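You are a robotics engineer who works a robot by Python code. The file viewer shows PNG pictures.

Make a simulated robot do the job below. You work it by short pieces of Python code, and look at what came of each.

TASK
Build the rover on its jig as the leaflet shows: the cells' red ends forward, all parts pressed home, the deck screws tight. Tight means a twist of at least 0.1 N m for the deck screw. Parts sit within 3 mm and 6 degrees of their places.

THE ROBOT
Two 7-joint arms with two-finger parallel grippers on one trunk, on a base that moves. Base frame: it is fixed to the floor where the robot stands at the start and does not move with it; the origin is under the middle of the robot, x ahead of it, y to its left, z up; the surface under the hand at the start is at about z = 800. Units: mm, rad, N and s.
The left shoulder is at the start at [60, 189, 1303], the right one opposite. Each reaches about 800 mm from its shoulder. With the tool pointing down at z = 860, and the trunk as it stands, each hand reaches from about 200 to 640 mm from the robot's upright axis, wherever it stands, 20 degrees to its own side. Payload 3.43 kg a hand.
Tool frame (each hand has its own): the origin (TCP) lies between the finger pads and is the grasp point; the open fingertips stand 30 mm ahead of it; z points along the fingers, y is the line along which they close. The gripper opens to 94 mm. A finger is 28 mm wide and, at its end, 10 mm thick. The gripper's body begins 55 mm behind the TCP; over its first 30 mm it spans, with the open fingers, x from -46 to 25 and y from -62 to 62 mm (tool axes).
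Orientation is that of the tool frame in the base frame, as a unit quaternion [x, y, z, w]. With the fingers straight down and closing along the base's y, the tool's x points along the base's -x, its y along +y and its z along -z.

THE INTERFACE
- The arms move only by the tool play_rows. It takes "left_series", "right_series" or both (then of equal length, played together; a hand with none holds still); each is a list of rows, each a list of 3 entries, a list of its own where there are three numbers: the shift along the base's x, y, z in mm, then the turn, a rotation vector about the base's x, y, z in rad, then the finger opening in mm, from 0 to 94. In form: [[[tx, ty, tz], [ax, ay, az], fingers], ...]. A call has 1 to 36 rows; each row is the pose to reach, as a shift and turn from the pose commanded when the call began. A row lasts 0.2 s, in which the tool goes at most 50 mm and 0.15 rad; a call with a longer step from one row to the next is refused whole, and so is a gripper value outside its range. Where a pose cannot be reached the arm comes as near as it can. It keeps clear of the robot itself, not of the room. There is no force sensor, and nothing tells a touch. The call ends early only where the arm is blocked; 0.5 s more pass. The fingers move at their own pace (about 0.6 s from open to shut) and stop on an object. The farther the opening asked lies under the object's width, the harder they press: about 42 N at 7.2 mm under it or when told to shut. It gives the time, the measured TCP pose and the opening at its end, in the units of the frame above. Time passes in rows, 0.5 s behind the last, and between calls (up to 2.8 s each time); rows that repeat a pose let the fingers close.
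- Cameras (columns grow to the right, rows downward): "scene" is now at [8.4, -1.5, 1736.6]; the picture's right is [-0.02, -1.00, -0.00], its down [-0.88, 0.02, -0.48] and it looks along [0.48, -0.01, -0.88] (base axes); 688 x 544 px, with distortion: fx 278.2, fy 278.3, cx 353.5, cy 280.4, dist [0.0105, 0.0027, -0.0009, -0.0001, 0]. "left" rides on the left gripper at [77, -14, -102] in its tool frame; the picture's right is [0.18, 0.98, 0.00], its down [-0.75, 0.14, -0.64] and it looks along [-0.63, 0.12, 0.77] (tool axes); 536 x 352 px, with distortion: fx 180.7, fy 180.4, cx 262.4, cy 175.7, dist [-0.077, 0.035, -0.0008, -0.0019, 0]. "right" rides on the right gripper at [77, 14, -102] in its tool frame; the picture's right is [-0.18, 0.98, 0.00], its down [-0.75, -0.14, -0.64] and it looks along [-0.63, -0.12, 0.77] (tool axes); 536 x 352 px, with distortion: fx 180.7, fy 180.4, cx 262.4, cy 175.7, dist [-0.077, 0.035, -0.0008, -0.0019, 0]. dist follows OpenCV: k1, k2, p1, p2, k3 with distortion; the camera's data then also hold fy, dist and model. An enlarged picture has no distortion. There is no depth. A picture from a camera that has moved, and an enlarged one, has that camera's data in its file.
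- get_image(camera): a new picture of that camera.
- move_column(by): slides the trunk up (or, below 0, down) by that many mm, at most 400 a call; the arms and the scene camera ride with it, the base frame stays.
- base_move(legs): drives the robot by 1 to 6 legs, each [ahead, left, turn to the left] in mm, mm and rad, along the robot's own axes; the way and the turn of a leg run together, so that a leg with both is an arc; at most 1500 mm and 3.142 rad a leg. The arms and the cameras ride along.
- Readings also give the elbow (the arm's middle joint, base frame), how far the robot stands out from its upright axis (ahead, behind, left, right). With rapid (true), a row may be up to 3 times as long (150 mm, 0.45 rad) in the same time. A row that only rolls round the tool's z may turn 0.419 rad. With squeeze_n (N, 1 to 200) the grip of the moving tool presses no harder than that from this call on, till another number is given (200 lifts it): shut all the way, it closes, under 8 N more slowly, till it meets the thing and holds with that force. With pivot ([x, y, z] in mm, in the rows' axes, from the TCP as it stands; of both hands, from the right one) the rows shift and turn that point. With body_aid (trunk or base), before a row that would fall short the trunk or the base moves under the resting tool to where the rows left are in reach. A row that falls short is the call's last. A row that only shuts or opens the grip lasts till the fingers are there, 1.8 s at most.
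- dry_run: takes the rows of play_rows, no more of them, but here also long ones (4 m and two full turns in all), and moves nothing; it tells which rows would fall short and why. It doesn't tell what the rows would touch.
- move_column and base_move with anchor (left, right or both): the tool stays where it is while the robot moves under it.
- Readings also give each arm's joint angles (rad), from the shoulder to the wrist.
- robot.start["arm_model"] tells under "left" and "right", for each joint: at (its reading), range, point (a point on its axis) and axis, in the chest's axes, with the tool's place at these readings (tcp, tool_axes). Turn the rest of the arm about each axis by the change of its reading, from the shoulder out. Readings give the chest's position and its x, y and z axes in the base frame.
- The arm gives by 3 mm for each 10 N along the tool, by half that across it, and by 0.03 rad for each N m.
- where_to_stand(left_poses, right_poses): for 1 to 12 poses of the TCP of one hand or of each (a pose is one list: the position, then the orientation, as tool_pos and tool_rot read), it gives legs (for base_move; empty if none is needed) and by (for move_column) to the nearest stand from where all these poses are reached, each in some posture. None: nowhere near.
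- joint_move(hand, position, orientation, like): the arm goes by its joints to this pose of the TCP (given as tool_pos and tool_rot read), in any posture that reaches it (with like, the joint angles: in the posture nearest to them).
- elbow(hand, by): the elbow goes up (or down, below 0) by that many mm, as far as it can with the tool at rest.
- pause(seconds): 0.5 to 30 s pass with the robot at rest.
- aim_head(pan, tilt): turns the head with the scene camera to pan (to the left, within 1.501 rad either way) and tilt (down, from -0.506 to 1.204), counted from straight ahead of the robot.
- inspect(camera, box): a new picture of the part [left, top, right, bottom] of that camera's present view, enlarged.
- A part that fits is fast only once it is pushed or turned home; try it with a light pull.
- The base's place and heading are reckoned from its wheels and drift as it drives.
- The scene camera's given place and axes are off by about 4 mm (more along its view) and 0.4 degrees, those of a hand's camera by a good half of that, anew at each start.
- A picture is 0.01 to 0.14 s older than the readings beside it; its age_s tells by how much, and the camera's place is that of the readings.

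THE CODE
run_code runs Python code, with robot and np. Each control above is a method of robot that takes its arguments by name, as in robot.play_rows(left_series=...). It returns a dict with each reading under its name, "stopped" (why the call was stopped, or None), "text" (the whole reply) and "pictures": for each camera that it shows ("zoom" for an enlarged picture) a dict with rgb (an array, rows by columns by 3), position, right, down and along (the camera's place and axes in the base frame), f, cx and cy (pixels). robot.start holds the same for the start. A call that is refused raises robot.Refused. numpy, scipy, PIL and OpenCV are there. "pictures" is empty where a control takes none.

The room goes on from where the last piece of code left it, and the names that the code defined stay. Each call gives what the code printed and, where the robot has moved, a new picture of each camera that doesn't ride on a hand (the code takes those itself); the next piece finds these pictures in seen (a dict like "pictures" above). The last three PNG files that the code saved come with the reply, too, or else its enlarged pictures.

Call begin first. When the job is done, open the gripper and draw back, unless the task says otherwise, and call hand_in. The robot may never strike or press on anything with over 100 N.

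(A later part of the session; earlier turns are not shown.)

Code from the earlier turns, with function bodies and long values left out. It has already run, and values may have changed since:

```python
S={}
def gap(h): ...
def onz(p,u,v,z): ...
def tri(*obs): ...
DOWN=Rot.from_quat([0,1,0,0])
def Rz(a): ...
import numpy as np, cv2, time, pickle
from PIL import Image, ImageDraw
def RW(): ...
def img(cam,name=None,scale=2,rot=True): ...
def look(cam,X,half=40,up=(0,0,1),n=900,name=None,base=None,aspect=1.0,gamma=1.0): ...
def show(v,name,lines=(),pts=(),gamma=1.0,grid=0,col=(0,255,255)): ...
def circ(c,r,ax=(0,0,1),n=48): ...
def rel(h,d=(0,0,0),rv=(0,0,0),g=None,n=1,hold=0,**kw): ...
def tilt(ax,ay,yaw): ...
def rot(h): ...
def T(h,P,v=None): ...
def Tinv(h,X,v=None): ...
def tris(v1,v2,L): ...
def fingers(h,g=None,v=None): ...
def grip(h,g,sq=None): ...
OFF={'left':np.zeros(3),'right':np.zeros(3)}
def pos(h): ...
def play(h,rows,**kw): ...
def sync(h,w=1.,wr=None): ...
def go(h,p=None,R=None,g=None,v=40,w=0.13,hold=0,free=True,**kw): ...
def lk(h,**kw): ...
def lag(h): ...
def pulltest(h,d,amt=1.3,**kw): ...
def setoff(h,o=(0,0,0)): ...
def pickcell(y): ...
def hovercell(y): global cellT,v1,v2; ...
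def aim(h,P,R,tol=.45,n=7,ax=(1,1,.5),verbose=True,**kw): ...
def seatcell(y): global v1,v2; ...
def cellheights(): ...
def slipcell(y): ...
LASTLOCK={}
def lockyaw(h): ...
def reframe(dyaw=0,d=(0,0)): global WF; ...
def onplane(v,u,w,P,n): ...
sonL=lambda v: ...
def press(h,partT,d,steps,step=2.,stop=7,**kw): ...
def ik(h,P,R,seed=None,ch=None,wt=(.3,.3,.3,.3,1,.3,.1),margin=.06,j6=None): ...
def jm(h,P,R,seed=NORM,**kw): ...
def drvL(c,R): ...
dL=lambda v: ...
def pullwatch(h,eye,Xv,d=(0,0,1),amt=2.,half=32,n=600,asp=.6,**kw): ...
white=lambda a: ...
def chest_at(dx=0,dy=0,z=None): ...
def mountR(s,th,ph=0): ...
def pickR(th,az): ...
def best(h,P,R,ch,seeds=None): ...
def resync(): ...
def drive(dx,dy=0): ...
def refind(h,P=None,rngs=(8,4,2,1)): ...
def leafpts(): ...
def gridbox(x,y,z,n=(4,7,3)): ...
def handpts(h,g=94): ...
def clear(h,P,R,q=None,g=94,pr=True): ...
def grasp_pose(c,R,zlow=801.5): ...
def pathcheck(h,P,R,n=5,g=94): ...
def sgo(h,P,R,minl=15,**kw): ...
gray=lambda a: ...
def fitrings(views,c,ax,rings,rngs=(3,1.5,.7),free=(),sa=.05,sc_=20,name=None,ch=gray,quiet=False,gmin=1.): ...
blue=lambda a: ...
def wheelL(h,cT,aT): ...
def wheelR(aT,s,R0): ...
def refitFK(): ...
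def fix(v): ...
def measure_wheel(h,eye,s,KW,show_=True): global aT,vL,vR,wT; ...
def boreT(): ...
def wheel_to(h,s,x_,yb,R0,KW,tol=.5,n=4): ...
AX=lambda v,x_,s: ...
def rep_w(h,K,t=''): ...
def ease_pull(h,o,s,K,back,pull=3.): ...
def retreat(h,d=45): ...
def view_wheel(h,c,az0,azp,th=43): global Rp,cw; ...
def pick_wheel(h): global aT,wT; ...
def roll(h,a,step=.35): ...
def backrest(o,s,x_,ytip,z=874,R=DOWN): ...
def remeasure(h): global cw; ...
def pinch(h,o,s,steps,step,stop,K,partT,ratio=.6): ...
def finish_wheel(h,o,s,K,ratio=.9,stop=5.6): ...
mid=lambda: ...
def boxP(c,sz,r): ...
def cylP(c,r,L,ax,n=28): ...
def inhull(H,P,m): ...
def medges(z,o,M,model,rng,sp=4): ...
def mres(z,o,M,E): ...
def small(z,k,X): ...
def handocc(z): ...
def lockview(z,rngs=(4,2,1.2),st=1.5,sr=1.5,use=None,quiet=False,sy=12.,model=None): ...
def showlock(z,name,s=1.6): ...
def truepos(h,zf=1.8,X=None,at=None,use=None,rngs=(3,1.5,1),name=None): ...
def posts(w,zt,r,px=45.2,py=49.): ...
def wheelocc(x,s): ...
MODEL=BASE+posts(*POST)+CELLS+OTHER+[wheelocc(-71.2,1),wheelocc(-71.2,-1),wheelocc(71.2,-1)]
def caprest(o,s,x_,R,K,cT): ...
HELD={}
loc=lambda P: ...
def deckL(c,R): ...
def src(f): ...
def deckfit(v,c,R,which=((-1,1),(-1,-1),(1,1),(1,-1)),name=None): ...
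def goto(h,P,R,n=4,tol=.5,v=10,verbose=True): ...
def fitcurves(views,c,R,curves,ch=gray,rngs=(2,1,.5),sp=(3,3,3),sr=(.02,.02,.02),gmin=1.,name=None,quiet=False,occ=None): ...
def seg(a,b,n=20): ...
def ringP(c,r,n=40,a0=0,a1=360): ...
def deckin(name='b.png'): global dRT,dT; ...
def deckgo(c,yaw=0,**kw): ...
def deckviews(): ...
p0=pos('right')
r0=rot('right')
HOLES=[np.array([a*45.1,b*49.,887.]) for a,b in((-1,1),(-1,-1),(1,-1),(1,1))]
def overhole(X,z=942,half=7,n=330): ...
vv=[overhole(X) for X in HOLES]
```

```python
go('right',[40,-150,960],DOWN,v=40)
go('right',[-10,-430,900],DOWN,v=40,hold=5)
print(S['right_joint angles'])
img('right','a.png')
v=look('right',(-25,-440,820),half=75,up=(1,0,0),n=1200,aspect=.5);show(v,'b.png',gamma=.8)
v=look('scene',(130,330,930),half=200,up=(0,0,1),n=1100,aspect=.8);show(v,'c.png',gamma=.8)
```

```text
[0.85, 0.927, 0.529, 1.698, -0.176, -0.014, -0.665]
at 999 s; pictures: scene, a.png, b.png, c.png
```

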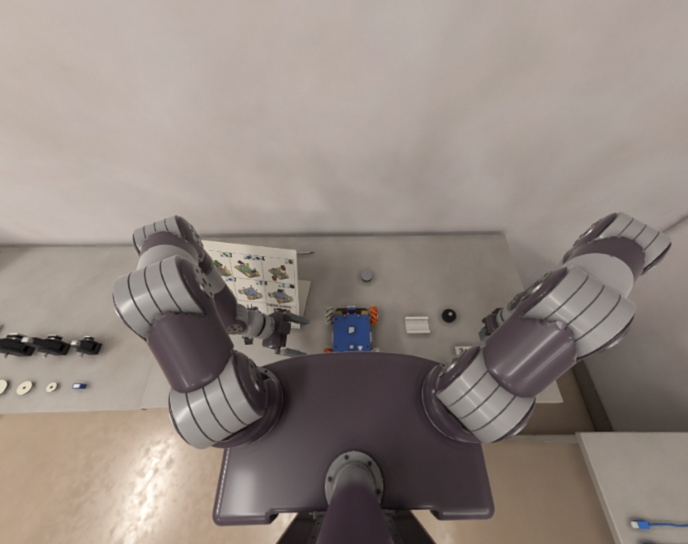

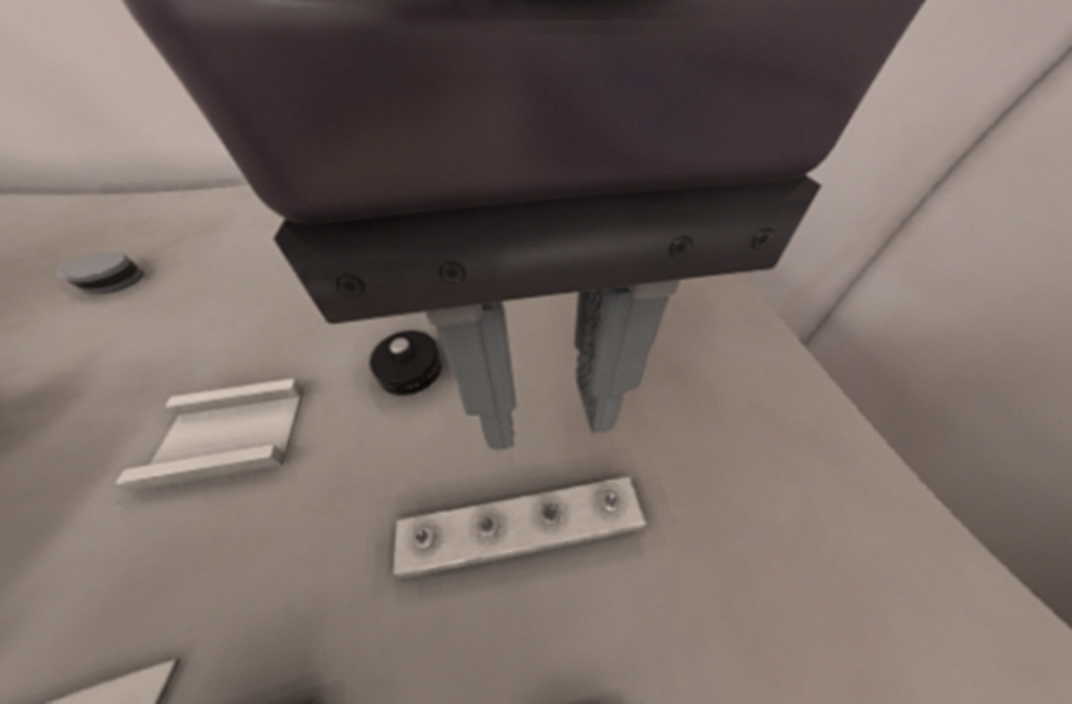

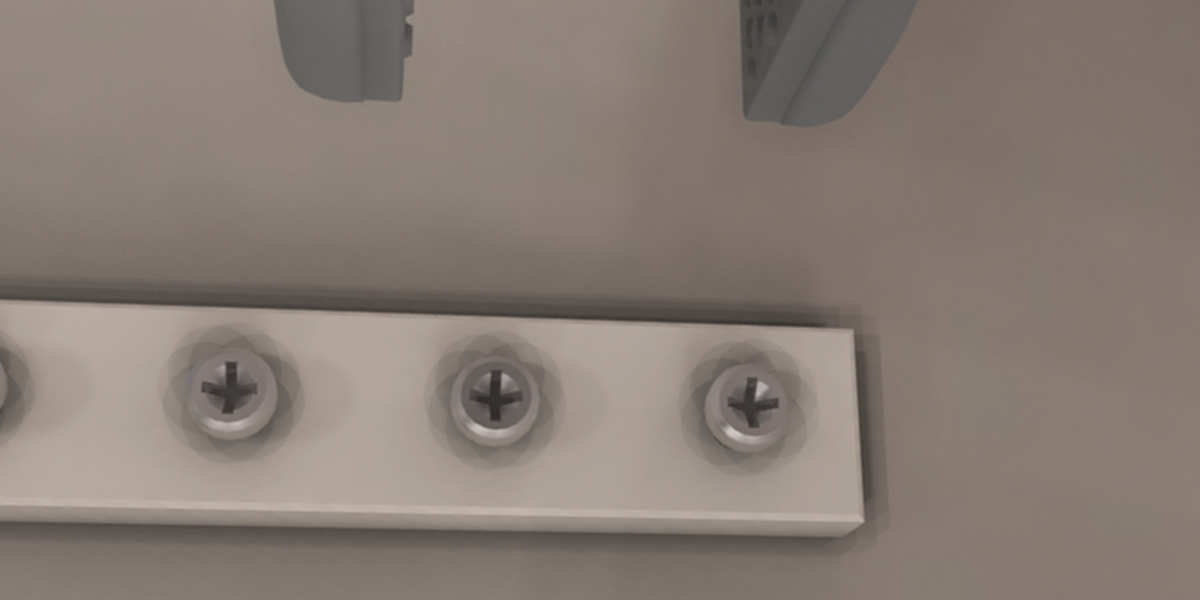

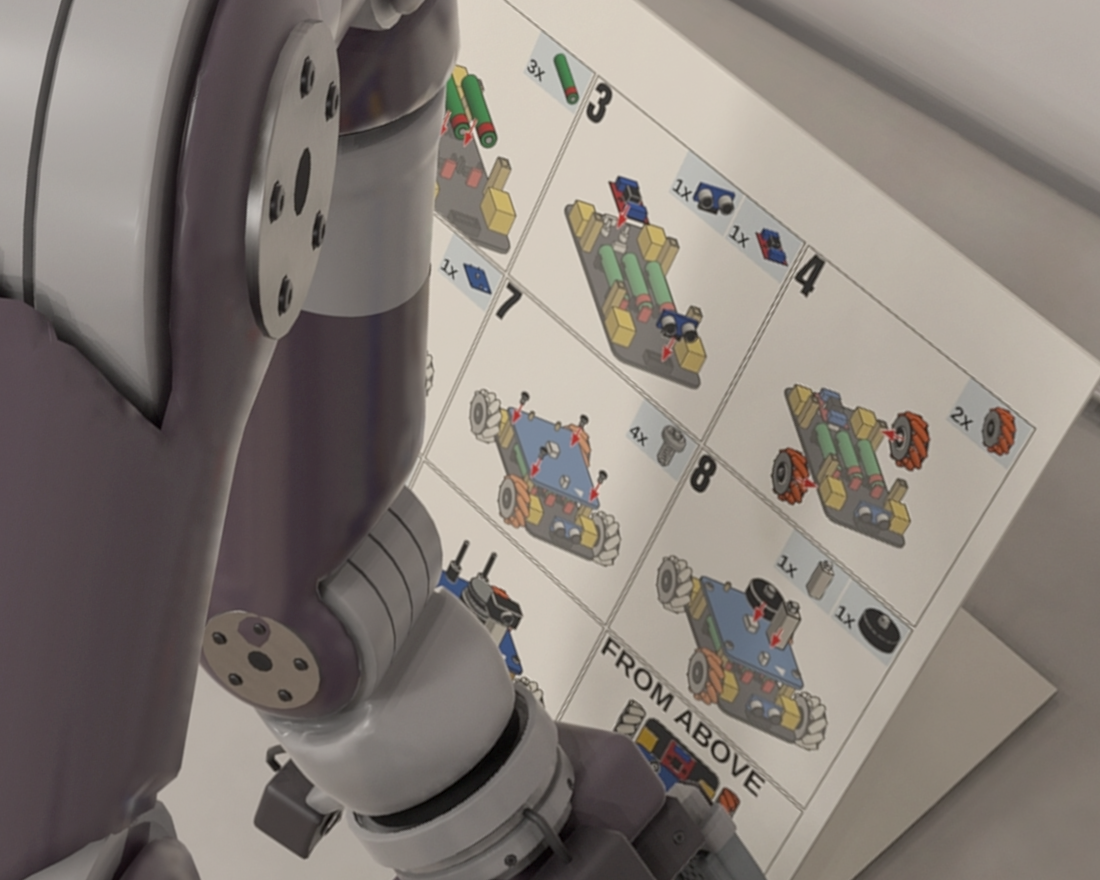

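```python
Xs=np.array([-45,-425,825.])
v1=look('right',Xs,half=62,up=(1,0,0),n=1300,aspect=.4)
go('right',[-70,-435,885],DOWN,v=25,hold=5)
v2=look('right',Xs,half=62,up=(1,0,0),n=1300,aspect=.4)
go('right',[-45,-500,900],tilt(0,0,30),v=25,hold=5)
v3=look('right',Xs,half=62,up=(1,0,0),n=1300,aspect=.5)
show(v1,'a.png',gamma=.8);show(v2,'b.png',gamma=.8);show(v3,'c.png',gamma=.8)
```

```text
at 1003 s; pictures: scene, a.png, b.png, c.png
```

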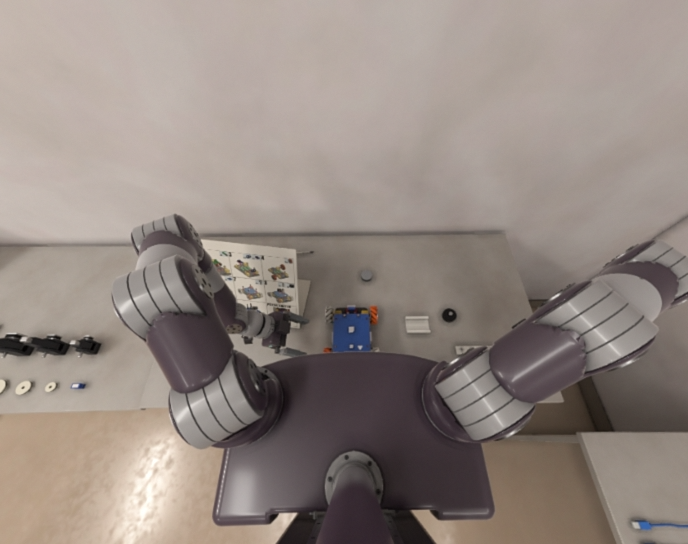

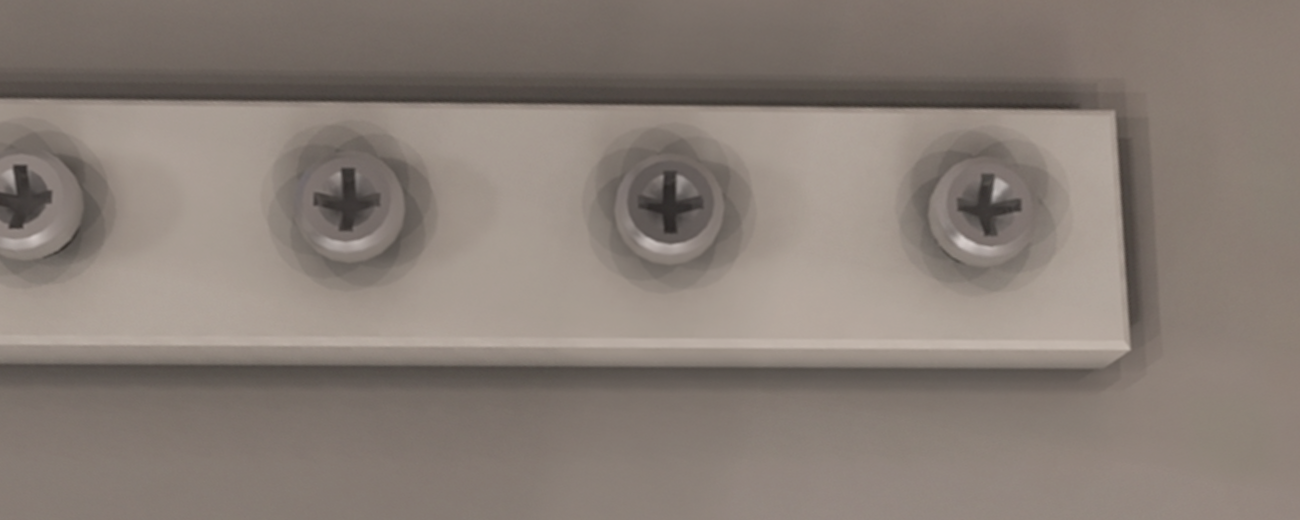

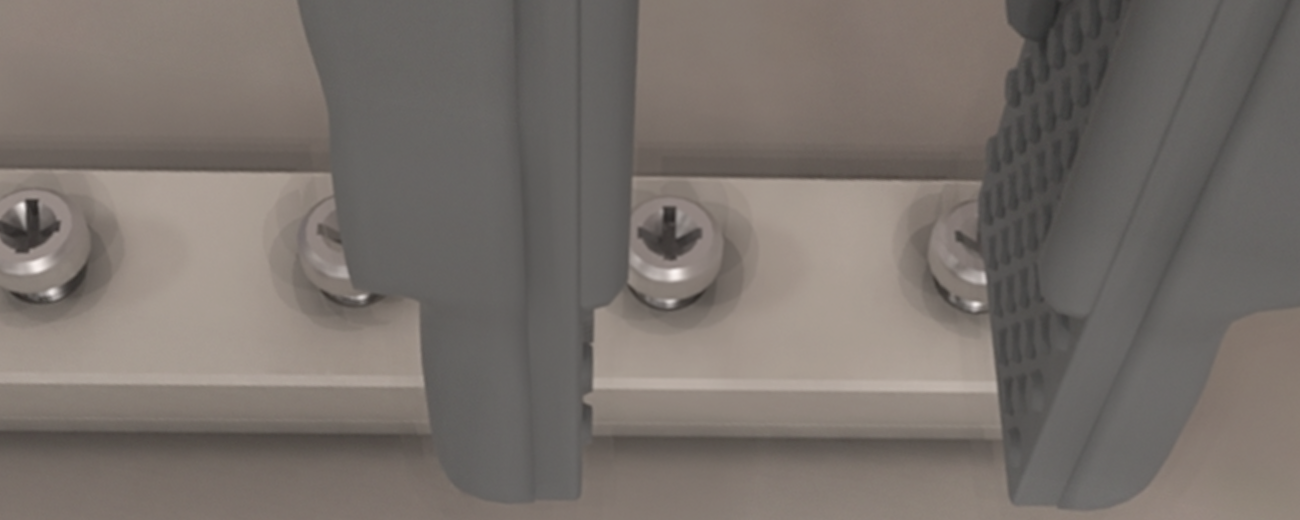

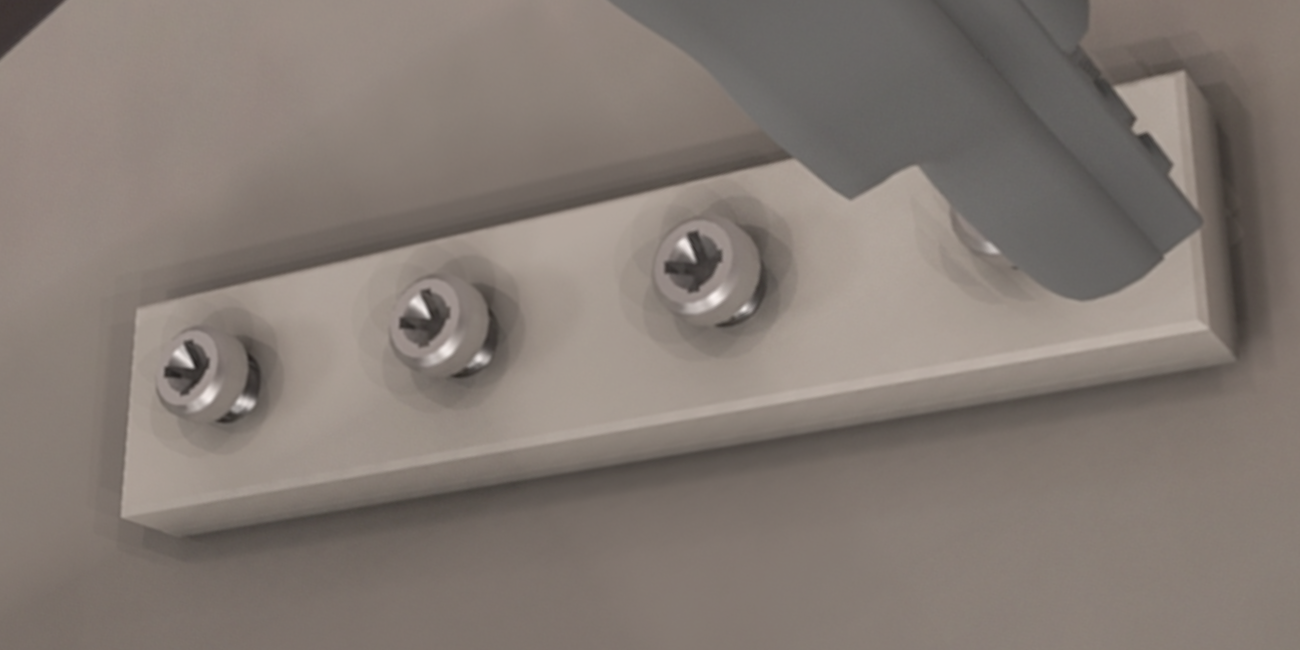

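```python
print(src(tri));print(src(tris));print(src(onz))
print(tris(v1,v3,[((18,197),(183,367)),((347,200),(423,316)),((670,202),(692,260)),((1130,348),(1208,322)),((1115,110),(1186,71)),((1104,368),(1238,359))]))
print(tris(v1,v2,[((18,197),(28,224)),((670,202),(669,231))]))
```

```text
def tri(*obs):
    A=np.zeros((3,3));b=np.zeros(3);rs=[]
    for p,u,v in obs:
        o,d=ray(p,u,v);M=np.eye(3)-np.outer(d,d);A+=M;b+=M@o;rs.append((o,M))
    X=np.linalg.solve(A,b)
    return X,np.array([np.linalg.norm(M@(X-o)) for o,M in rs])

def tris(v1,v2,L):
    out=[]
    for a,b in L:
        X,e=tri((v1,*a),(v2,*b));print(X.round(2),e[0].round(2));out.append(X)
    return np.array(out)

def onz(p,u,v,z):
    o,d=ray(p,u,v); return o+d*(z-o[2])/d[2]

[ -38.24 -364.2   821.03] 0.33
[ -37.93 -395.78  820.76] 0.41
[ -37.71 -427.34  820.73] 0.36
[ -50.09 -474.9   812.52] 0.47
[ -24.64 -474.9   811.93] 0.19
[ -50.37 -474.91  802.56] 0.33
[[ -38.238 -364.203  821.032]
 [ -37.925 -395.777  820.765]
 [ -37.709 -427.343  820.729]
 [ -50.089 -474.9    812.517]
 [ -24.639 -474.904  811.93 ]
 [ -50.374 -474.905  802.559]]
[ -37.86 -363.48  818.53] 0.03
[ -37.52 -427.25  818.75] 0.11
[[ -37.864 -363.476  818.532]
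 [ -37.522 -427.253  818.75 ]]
at 1003 s; pictures: none, as the robot has not moved
```

```python
SC=[np.array([-38.1,-364.0,819.7]),np.array([-37.9,-395.7,819.7]),np.array([-37.7,-427.3,819.7]),np.array([-37.5,-458.9,819.7])]
def screwL(c,R=Rz(0),L=14):
    z=R.apply([0,0,1.]);return [circ(c,4.3,z),circ(c-z*1,5.25,z),circ(c-z*4,5.25,z),circ(c-z*(4+L),3,z)]
go('right',SC[0]+[0,-.55,60],DOWN,g=22,v=25,hold=4)
vA=look('right',SC[0],half=14,up=(1,0,0),n=500)
goto('right',SC[0]+[0,-.55,36],DOWN)
vB=look('right',SC[0],half=14,up=(1,0,0),n=500)
Image.fromarray(np.vstack([np.hstack([show(v,None,screwL(SC[0])[:3]+fingers('right'),gamma=.7) for v in (vA,vB)]),np.hstack([show(v,None,gamma=.7) for v in (vA,vB)])])).save('a.png')
```

```text
goto right 3 err [ 1.27 -1.17 -0.26] [-2.4 -3.1  6.1] q6 -0.232
at 1010 s; pictures: scene, a.png
```

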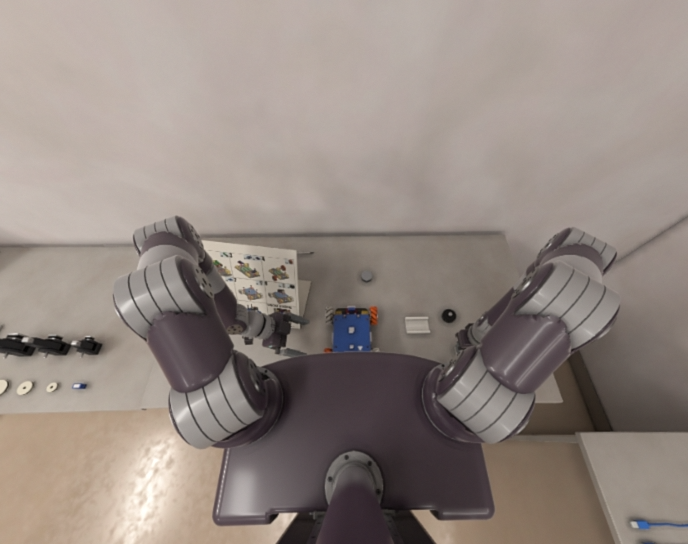

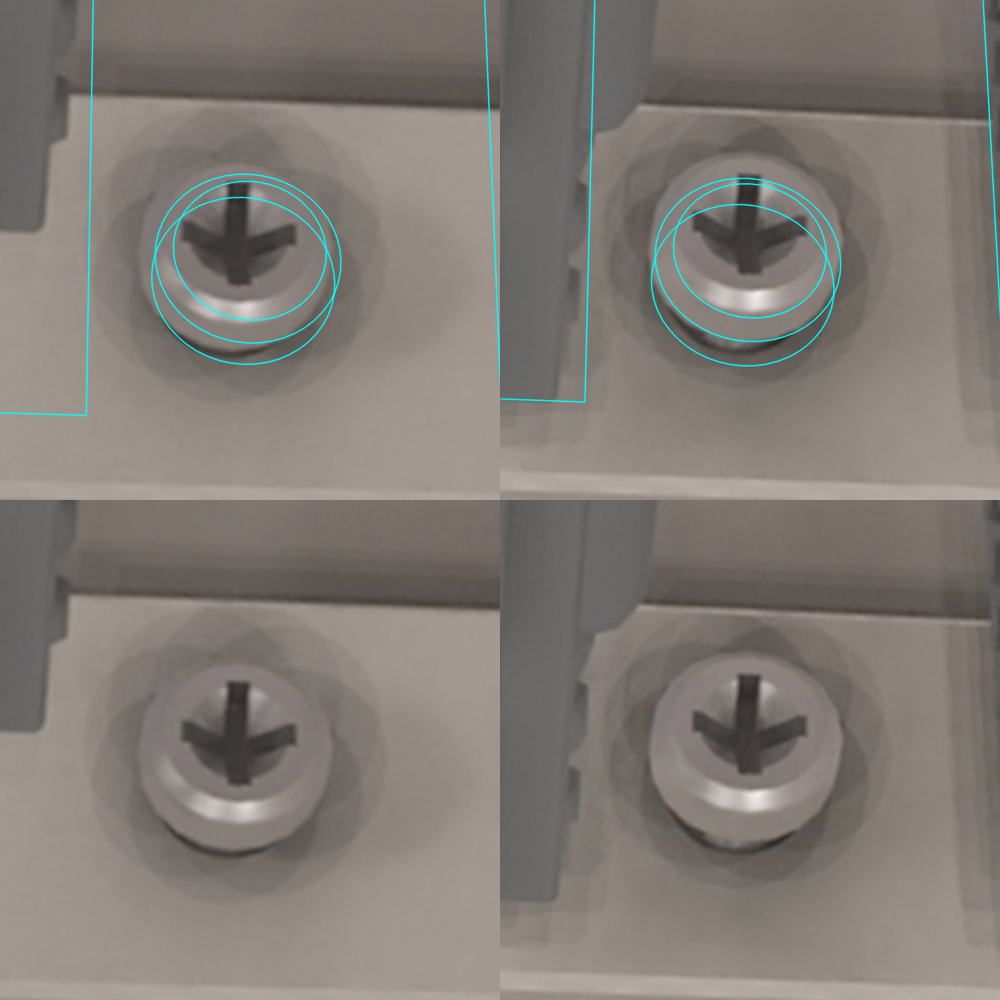

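```python
X,e=tri((vA,238,233),(vB,249,223),(v1,18,197),(v3,183,367),(v2,28,224));print(X.round(2),e.round(2))
for z in(820,821,822): print(z,onz(vB,249,223,z).round(2),onz(vA,238,233,z).round(2))
s0=onz(vB,249,223,821.)
goto('right',s0+[0,-.55,25],DOWN,v=5,n=3)
vB=look('right',s0,half=20,up=(1,0,0),n=700)
Image.fromarray(np.hstack([show(vB,None,screwL(s0)[:3]+fingers('right'),gamma=.7),show(vB,None,gamma=.7)])).save('a.png');print(Tinv('right',s0))
```

```text
[ -37.74 -363.69  820.15] [0.55 0.96 0.58 0.25 1.01]
820 [ -36.56 -363.94  820.  ] [ -37.25 -363.32  820.  ]
821 [ -37.14 -363.84  821.  ] [ -37.73 -363.23  821.  ]
822 [ -37.71 -363.74  822.  ] [ -38.21 -363.14  822.  ]
goto right 2 err [ 0.28 -0.5  -0.66] [ 0.5  1.  -0.8] q6 -0.229
[ 0.251  1.038 24.341]
at 1013 s; pictures: scene, a.png
```

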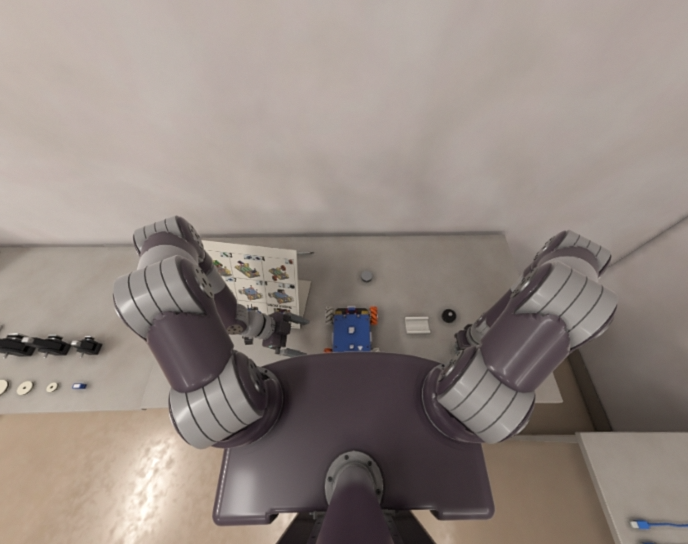

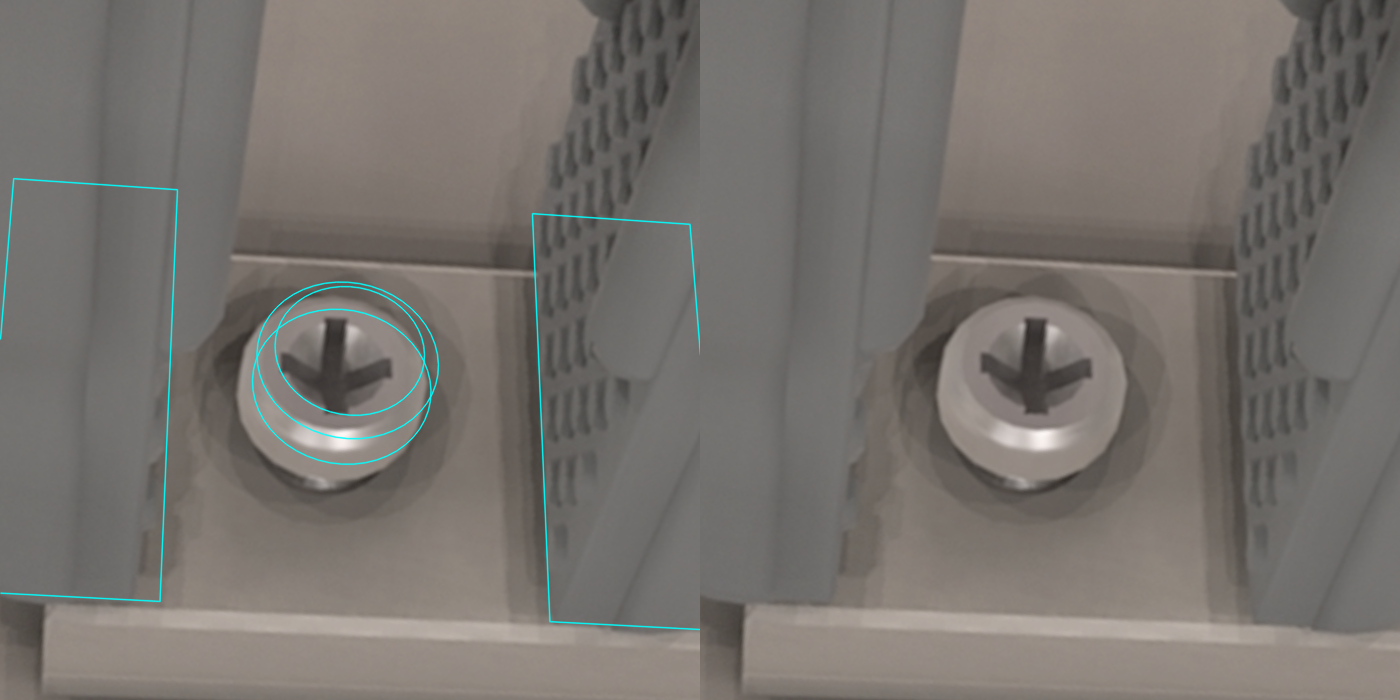

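```python
def cross(h,X,half=9,n=360,thr=.72,name=None,up=None):
    up=rot(h).apply([-1,0,0]) if up is None else up
    v=look(h,X,half,up=up,n=n);g=cv2.GaussianBlur(gray(v['rgb'].astype(np.float32)),(0,0),1.5);k=n/2/half
    yy,xx=np.mgrid[:n,:n];rr=np.hypot(xx-n/2,yy-n/2)/k
    lo=np.percentile(g[rr<4],4);hi=np.percentile(g[rr<4.5],65);m=(g<lo+.42*(hi-lo)).astype(np.uint8)
    N,lab,st,ce=cv2.connectedComponentsWithStats(m)
    c=[(np.hypot(*(ce[i]-n/2))/k-st[i,4]/k/k*.15,i) for i in range(1,N) if st[i,4]>3*k*k and st[i,2]<9*k and st[i,3]<9*k]
    if not c:
        if name: show(v,name,gamma=.7)
        return None,v
    i=min(c)[1];u=st[i,0]+(st[i,2]-1)/2;w=st[i,1]+(st[i,3]-1)/2;v['uv']=(u,w);v['sz']=(st[i,2]/k,st[i,3]/k);v['mask']=lab==i
    P=onz(v,u,w,X[2])
    if name: show(v,name,screwL(P)[:3],gamma=.7)
    return P,v
def servo_screw(h,zT,want=(0,.55),n=5,tol=(.5,.3),name='a.png',guess=None):
    g=np.array([*want,zT]) if guess is None else guess
    for i in range(n):
        P,v=cross(h,T(h,g),name=name);g=Tinv(h,P);e=g[:2]-want;print('screw in tool',g.round(2),np.round(v['sz'],1))
        if (abs(e)<tol).all(): break
        d=rot(h).apply([*e,0]);d[2]=0
        if i<n-1: rel(h,d*.8,hold=3);g[:2]-=e*.8
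    return g
g=servo_screw('right',24.4,guess=np.array([1.2,1.8,24.4]));print(pos('right').round(1))
```

```text
screw in tool [ 1.37  1.77 24.4 ] [6.2 5.4]
screw in tool [ 1.33  0.07 24.4 ] [6.2 5.4]
screw in tool [-0.61  1.26 24.4 ] [6.2 5.4]
screw in tool [-1.32  0.41 24.4 ] [6.2 5.4]
screw in tool [ 0.17  0.85 24.4 ] [6.2 5.4]
[ -38.2 -364.   845.6]
at 1017 s; pictures: scene, a.png
```

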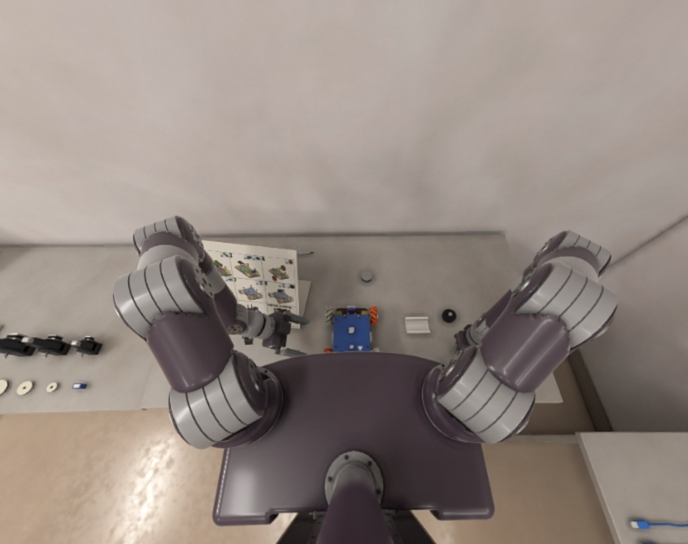

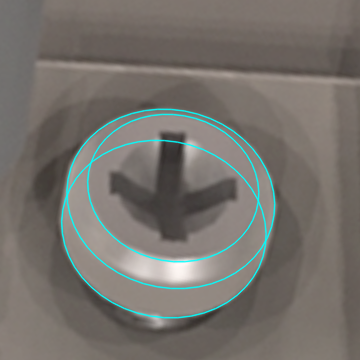

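```python
grip('right',0,sq=15);grip('right',0,sq=40)
P,v=cross('right',T('right',[0,.55,24.4]));print(None if P is None else Tinv('right',P).round(2))
va=look('right',T('right',[0,.55,30]),half=18,up=(1,0,0),n=600)
rel('right',(0,0,22),n=5,hold=4)
vb=look('right',T('right',[0,.55,30]),half=18,up=(1,0,0),n=600)
Image.fromarray(np.hstack([show(va,None,gamma=.6),show(vb,None,screwL(T('right',[0.17,.55,24.4]))[2:],gamma=.6)])).save('a.png');print(gap('right'))
```

```text
grip right 0 -> 9.7
grip right 0 -> 9.6
[ 1.23  0.63 24.4 ]
9.6
at 1021 s; pictures: scene, a.png
```

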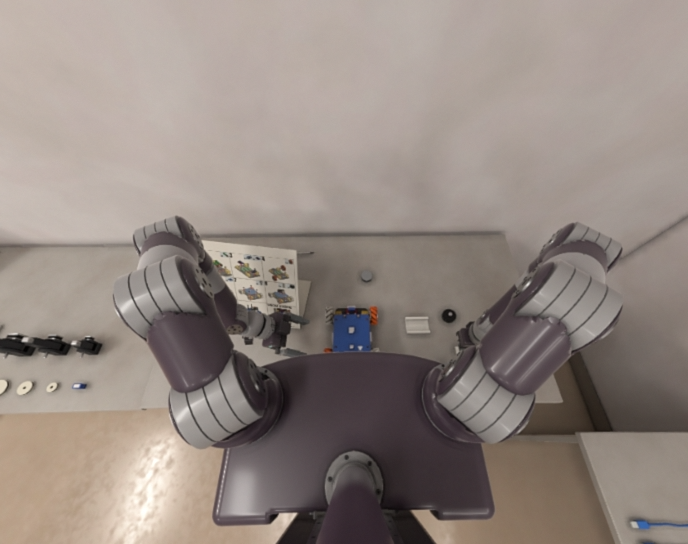

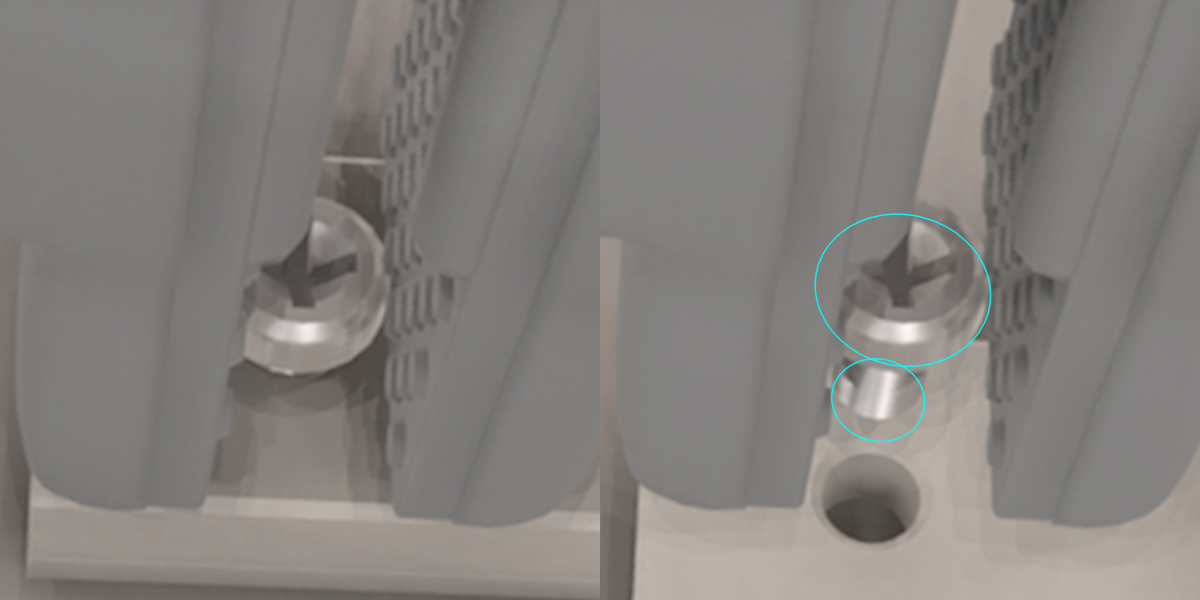

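```python
go('right',[-35,-350,945],DOWN,v=30)
go('right',[-40,-100,950],DOWN,v=40)
go('right',[-45,48.5,945],DOWN,v=35,hold=5)
print(S['right_joint angles'],gap('right'))
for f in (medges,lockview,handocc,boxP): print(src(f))
print({k:(v if k!='P' else v.shape) for k,v in MODEL[11].items()},{k:(v if k!='P' else v.shape) for k,v in MODEL[-1].items()})
img('right','b.png')
vl=look('left',T('right',[0,0,35]),half=30,n=900);show(vl,'a.png',screwL(T('right',[0.17,.55,24.4]))+fingers('right'),gamma=.6)
```

```text
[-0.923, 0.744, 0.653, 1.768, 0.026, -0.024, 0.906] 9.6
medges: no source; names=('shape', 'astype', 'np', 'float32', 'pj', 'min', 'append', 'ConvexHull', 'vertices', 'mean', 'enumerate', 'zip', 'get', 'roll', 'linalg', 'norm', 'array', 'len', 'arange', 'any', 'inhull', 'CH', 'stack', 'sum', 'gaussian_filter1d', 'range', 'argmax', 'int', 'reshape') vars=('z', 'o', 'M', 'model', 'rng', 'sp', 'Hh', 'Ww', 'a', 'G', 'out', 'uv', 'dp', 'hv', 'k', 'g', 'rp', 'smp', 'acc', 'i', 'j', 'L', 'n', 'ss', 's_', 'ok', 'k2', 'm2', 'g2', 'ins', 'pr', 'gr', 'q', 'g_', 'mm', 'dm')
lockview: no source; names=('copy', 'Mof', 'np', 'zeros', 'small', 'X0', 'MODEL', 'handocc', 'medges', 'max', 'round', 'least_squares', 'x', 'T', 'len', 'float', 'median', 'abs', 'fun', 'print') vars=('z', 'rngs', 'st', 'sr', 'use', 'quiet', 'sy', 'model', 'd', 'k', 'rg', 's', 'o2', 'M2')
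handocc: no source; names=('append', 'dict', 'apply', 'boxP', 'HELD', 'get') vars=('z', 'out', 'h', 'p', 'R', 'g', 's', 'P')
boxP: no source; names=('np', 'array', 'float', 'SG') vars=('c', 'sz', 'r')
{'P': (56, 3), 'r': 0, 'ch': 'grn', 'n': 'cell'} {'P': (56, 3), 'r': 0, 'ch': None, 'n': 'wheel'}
at 1027 s; pictures: scene, b.png, a.png
```

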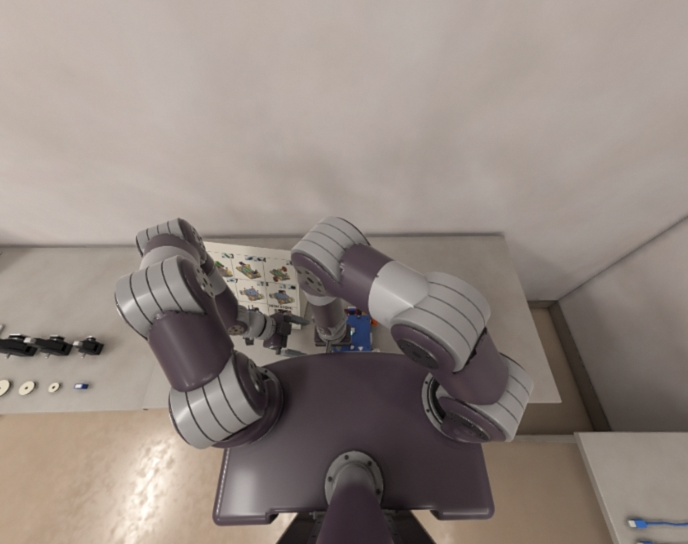

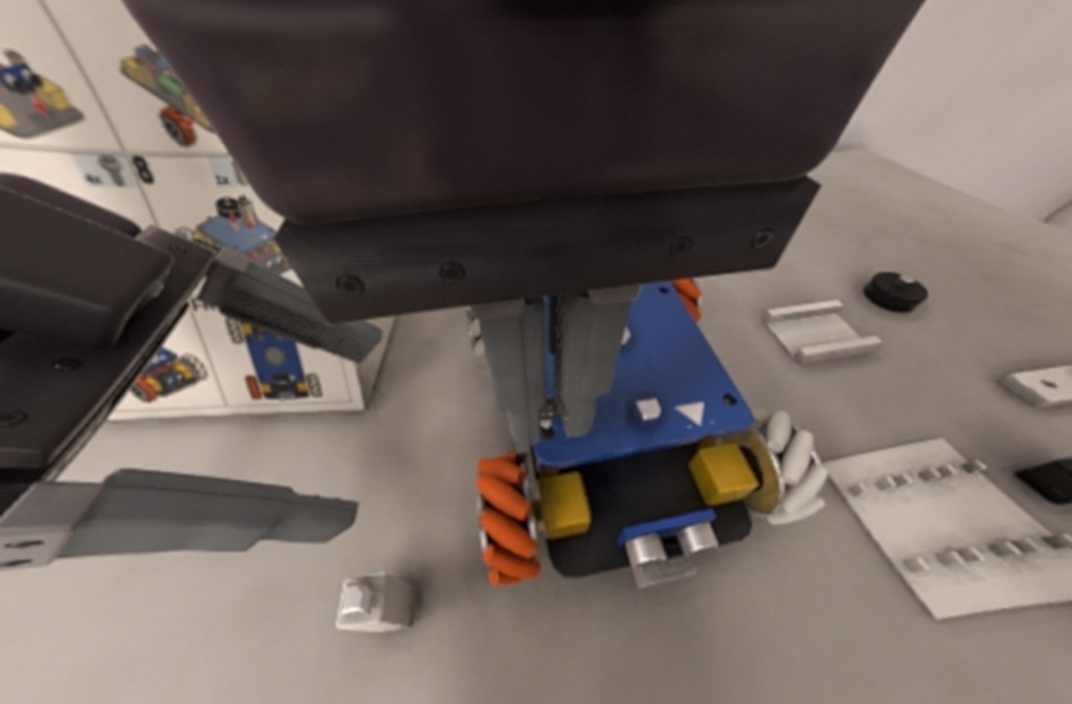

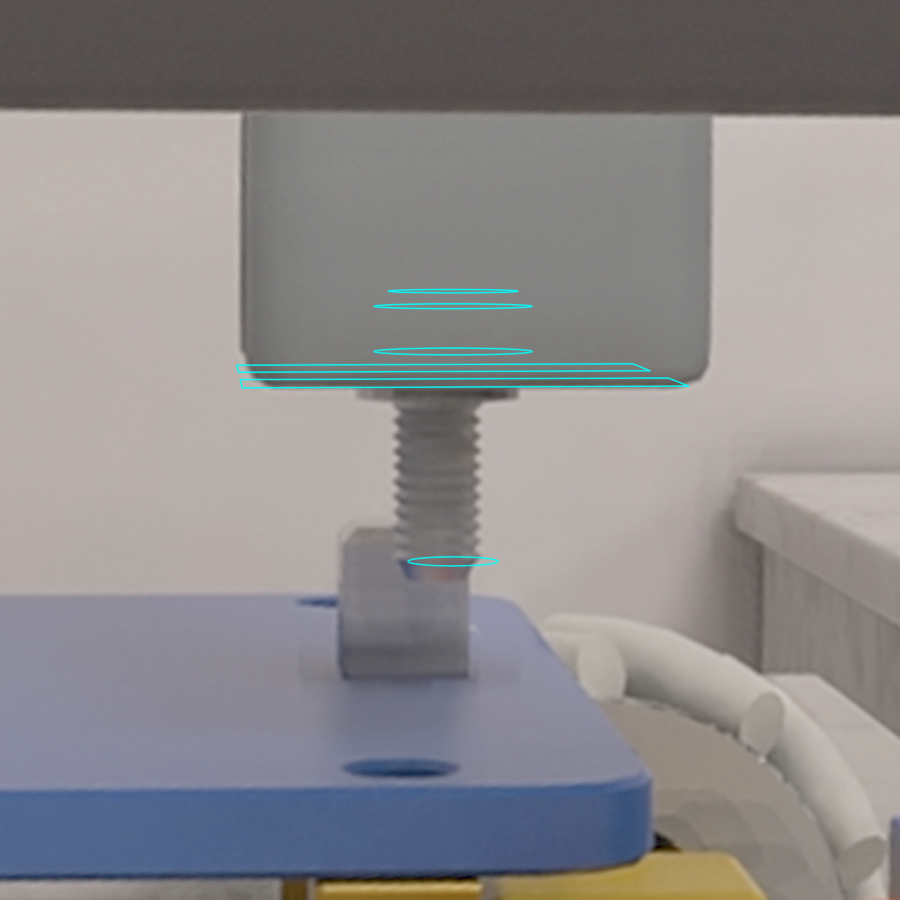

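```python
def rrect(hx,hy,r,z,n=7):
    return np.array([[sx*(hx-r)+r*np.cos(a),sy*(hy-r)+r*np.sin(a),z] for sx,sy,a0 in((1,1,0),(-1,1,90),(-1,-1,180),(1,-1,270)) for a in np.radians(a0+np.linspace(0,90,n))])
deckP=np.vstack([rrect(61.7,56.7,8,881.3),rrect(61.7,56.7,8,886.4),rrect(61.2,56.2,7.5,880.85),rrect(61.2,56.2,7.5,886.9)])
MODEL.append(dict(P=deckP,r=0,ch='blu',n='deck'))
print([m['n'] for m in MODEL])
for h in('right','left'):
    try:
        t=truepos(h,X=(-20,0,880),use=('deck',),rngs=(5,3,1.5,1),name=h[0]+'.png');print(h,(t-pos(h)).round(2),lockyaw(h).round(1),LASTLOCK[h]['lockq'])
    except Exception as e: print(h,repr(e))
```

```text
Traceback (most recent call last):
  File "code146", line 5, in <module>
    print([m['n'] for m in MODEL])
           ~^^^^^
KeyError: 'n'
at 1027 s; pictures: none, as the robot has not moved
```

```python
for m in MODEL: m.setdefault('n','occ')
print([(m['n'],m['ch']) for m in MODEL])
for h in('right','left'):
    try:
        t=truepos(h,X=(-20,0,880),use=('deck',),rngs=(5,3,1.5,1),name=h[0]+'.png');print(h,(t-pos(h)).round(2),lockyaw(h).round(1),LASTLOCK[h]['lockq'])
    except Exception as e: print(h,repr(e))
```

```text
[('term', 'red'), ('term', 'red'), ('term', 'red'), ('motor', 'yel'), ('motor', 'yel'), ('motor', 'yel'), ('motor', 'yel'), ('post', 'yel'), ('post', 'yel'), ('post', 'yel'), ('post', 'yel'), ('cell', 'grn'), ('cell', 'grn'), ('cell', 'grn'), ('band', 'red'), ('band', 'red'), ('band', 'red'), ('occ', None), ('occ', 'red'), ('wheel', None), ('wheel', None), ('wheel', None), ('wheel', None), ('deck', 'blu')]
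right [ 1.35  1.15 -0.5 ] [-0.   9.2  2. ] (109, 0.26)
left [0.89 0.73 0.22] [-0.2  0.1 -0. ] (91, 0.11)
at 1027 s; pictures: r.png, l.png
```

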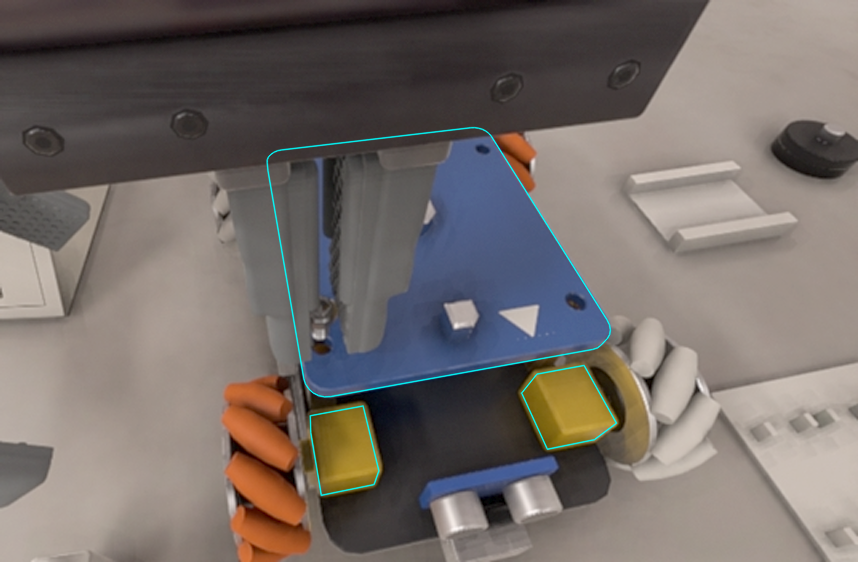

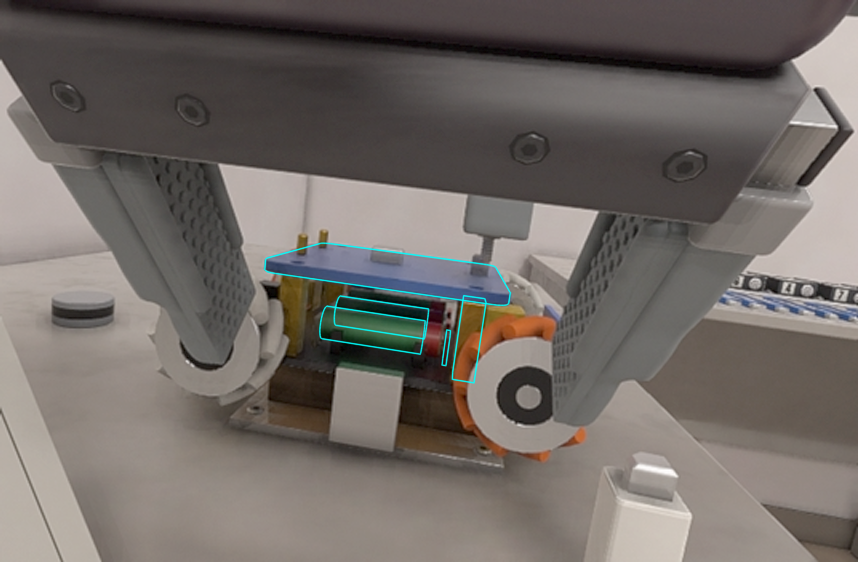

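```python
sT=np.array([-1.7,.55,27.5])
lk('right',X=(-20,0,880),rngs=(5,3,1.5,1));lk('left',X=(-20,0,880),rngs=(5,3,1.5,1));sync('right',1)
def screwviews(H,hs=('right','left'),half=14,h='right'):
    c=T(h,sT);R=rot(h)*DOWN.inv();out=[];raw=[];vs=[]
    for k in hs:
        v=look(k,(H+T(h,sT+[0,0,12]))/2,half,up=rot(h).apply([-1,0,0]) if k==h else (0,0,1),n=560);vs.append(v)
        out.append(show(v,None,screwL(c,R,12)+[(circ(H,4.1),(255,0,255))],gamma=.55));raw.append(show(v,None,gamma=.55))
    Image.fromarray(np.vstack([np.hstack(out),np.hstack(raw)])).save('a.png');print('tip',T(h,sT+[0,0,16]).round(2));return vs
H=np.array([-45,48.9,886.9])
go('right',H+[0,0,5]-DOWN.apply(sT+[0,0,16]),DOWN,v=6,hold=5)
lk('right',X=(-20,0,880));lk('left',X=(-20,0,880));print(OFF)
vs=screwviews(H)
```

```text
{'left': array([-0.469,  2.138, -0.381]), 'right': array([ 2.053,  0.858, -0.52 ])}
tip [-44.58  48.5  893.34]
at 1028 s; pictures: scene, a.png
```

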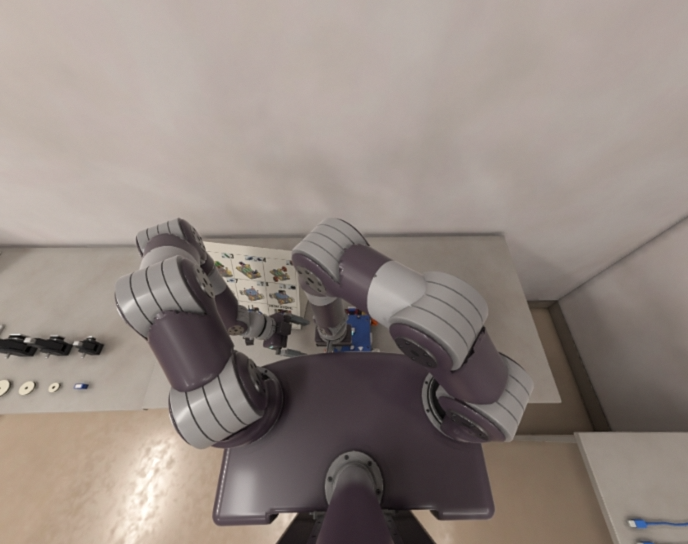

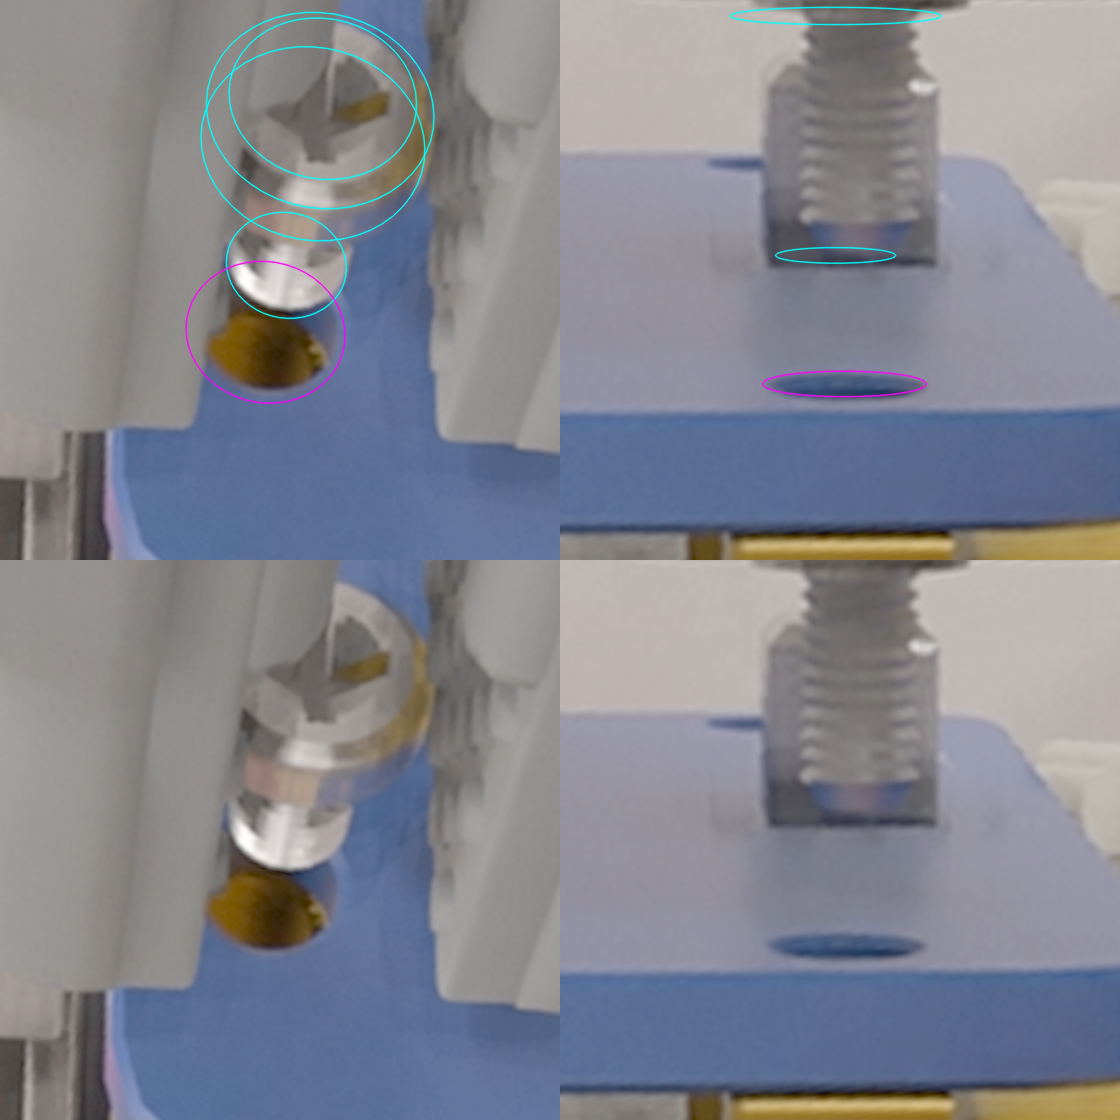

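```python
rel('right',(.85,.55,-5.5),n=3,hold=4)
lk('right',X=(-20,0,880));print(lag('right').round(2))
vs=screwviews(H)
```

```text
[ 1.63 -1.04  1.67]
tip [-42.46  48.48 888.07]
at 1030 s; pictures: scene, a.png
```

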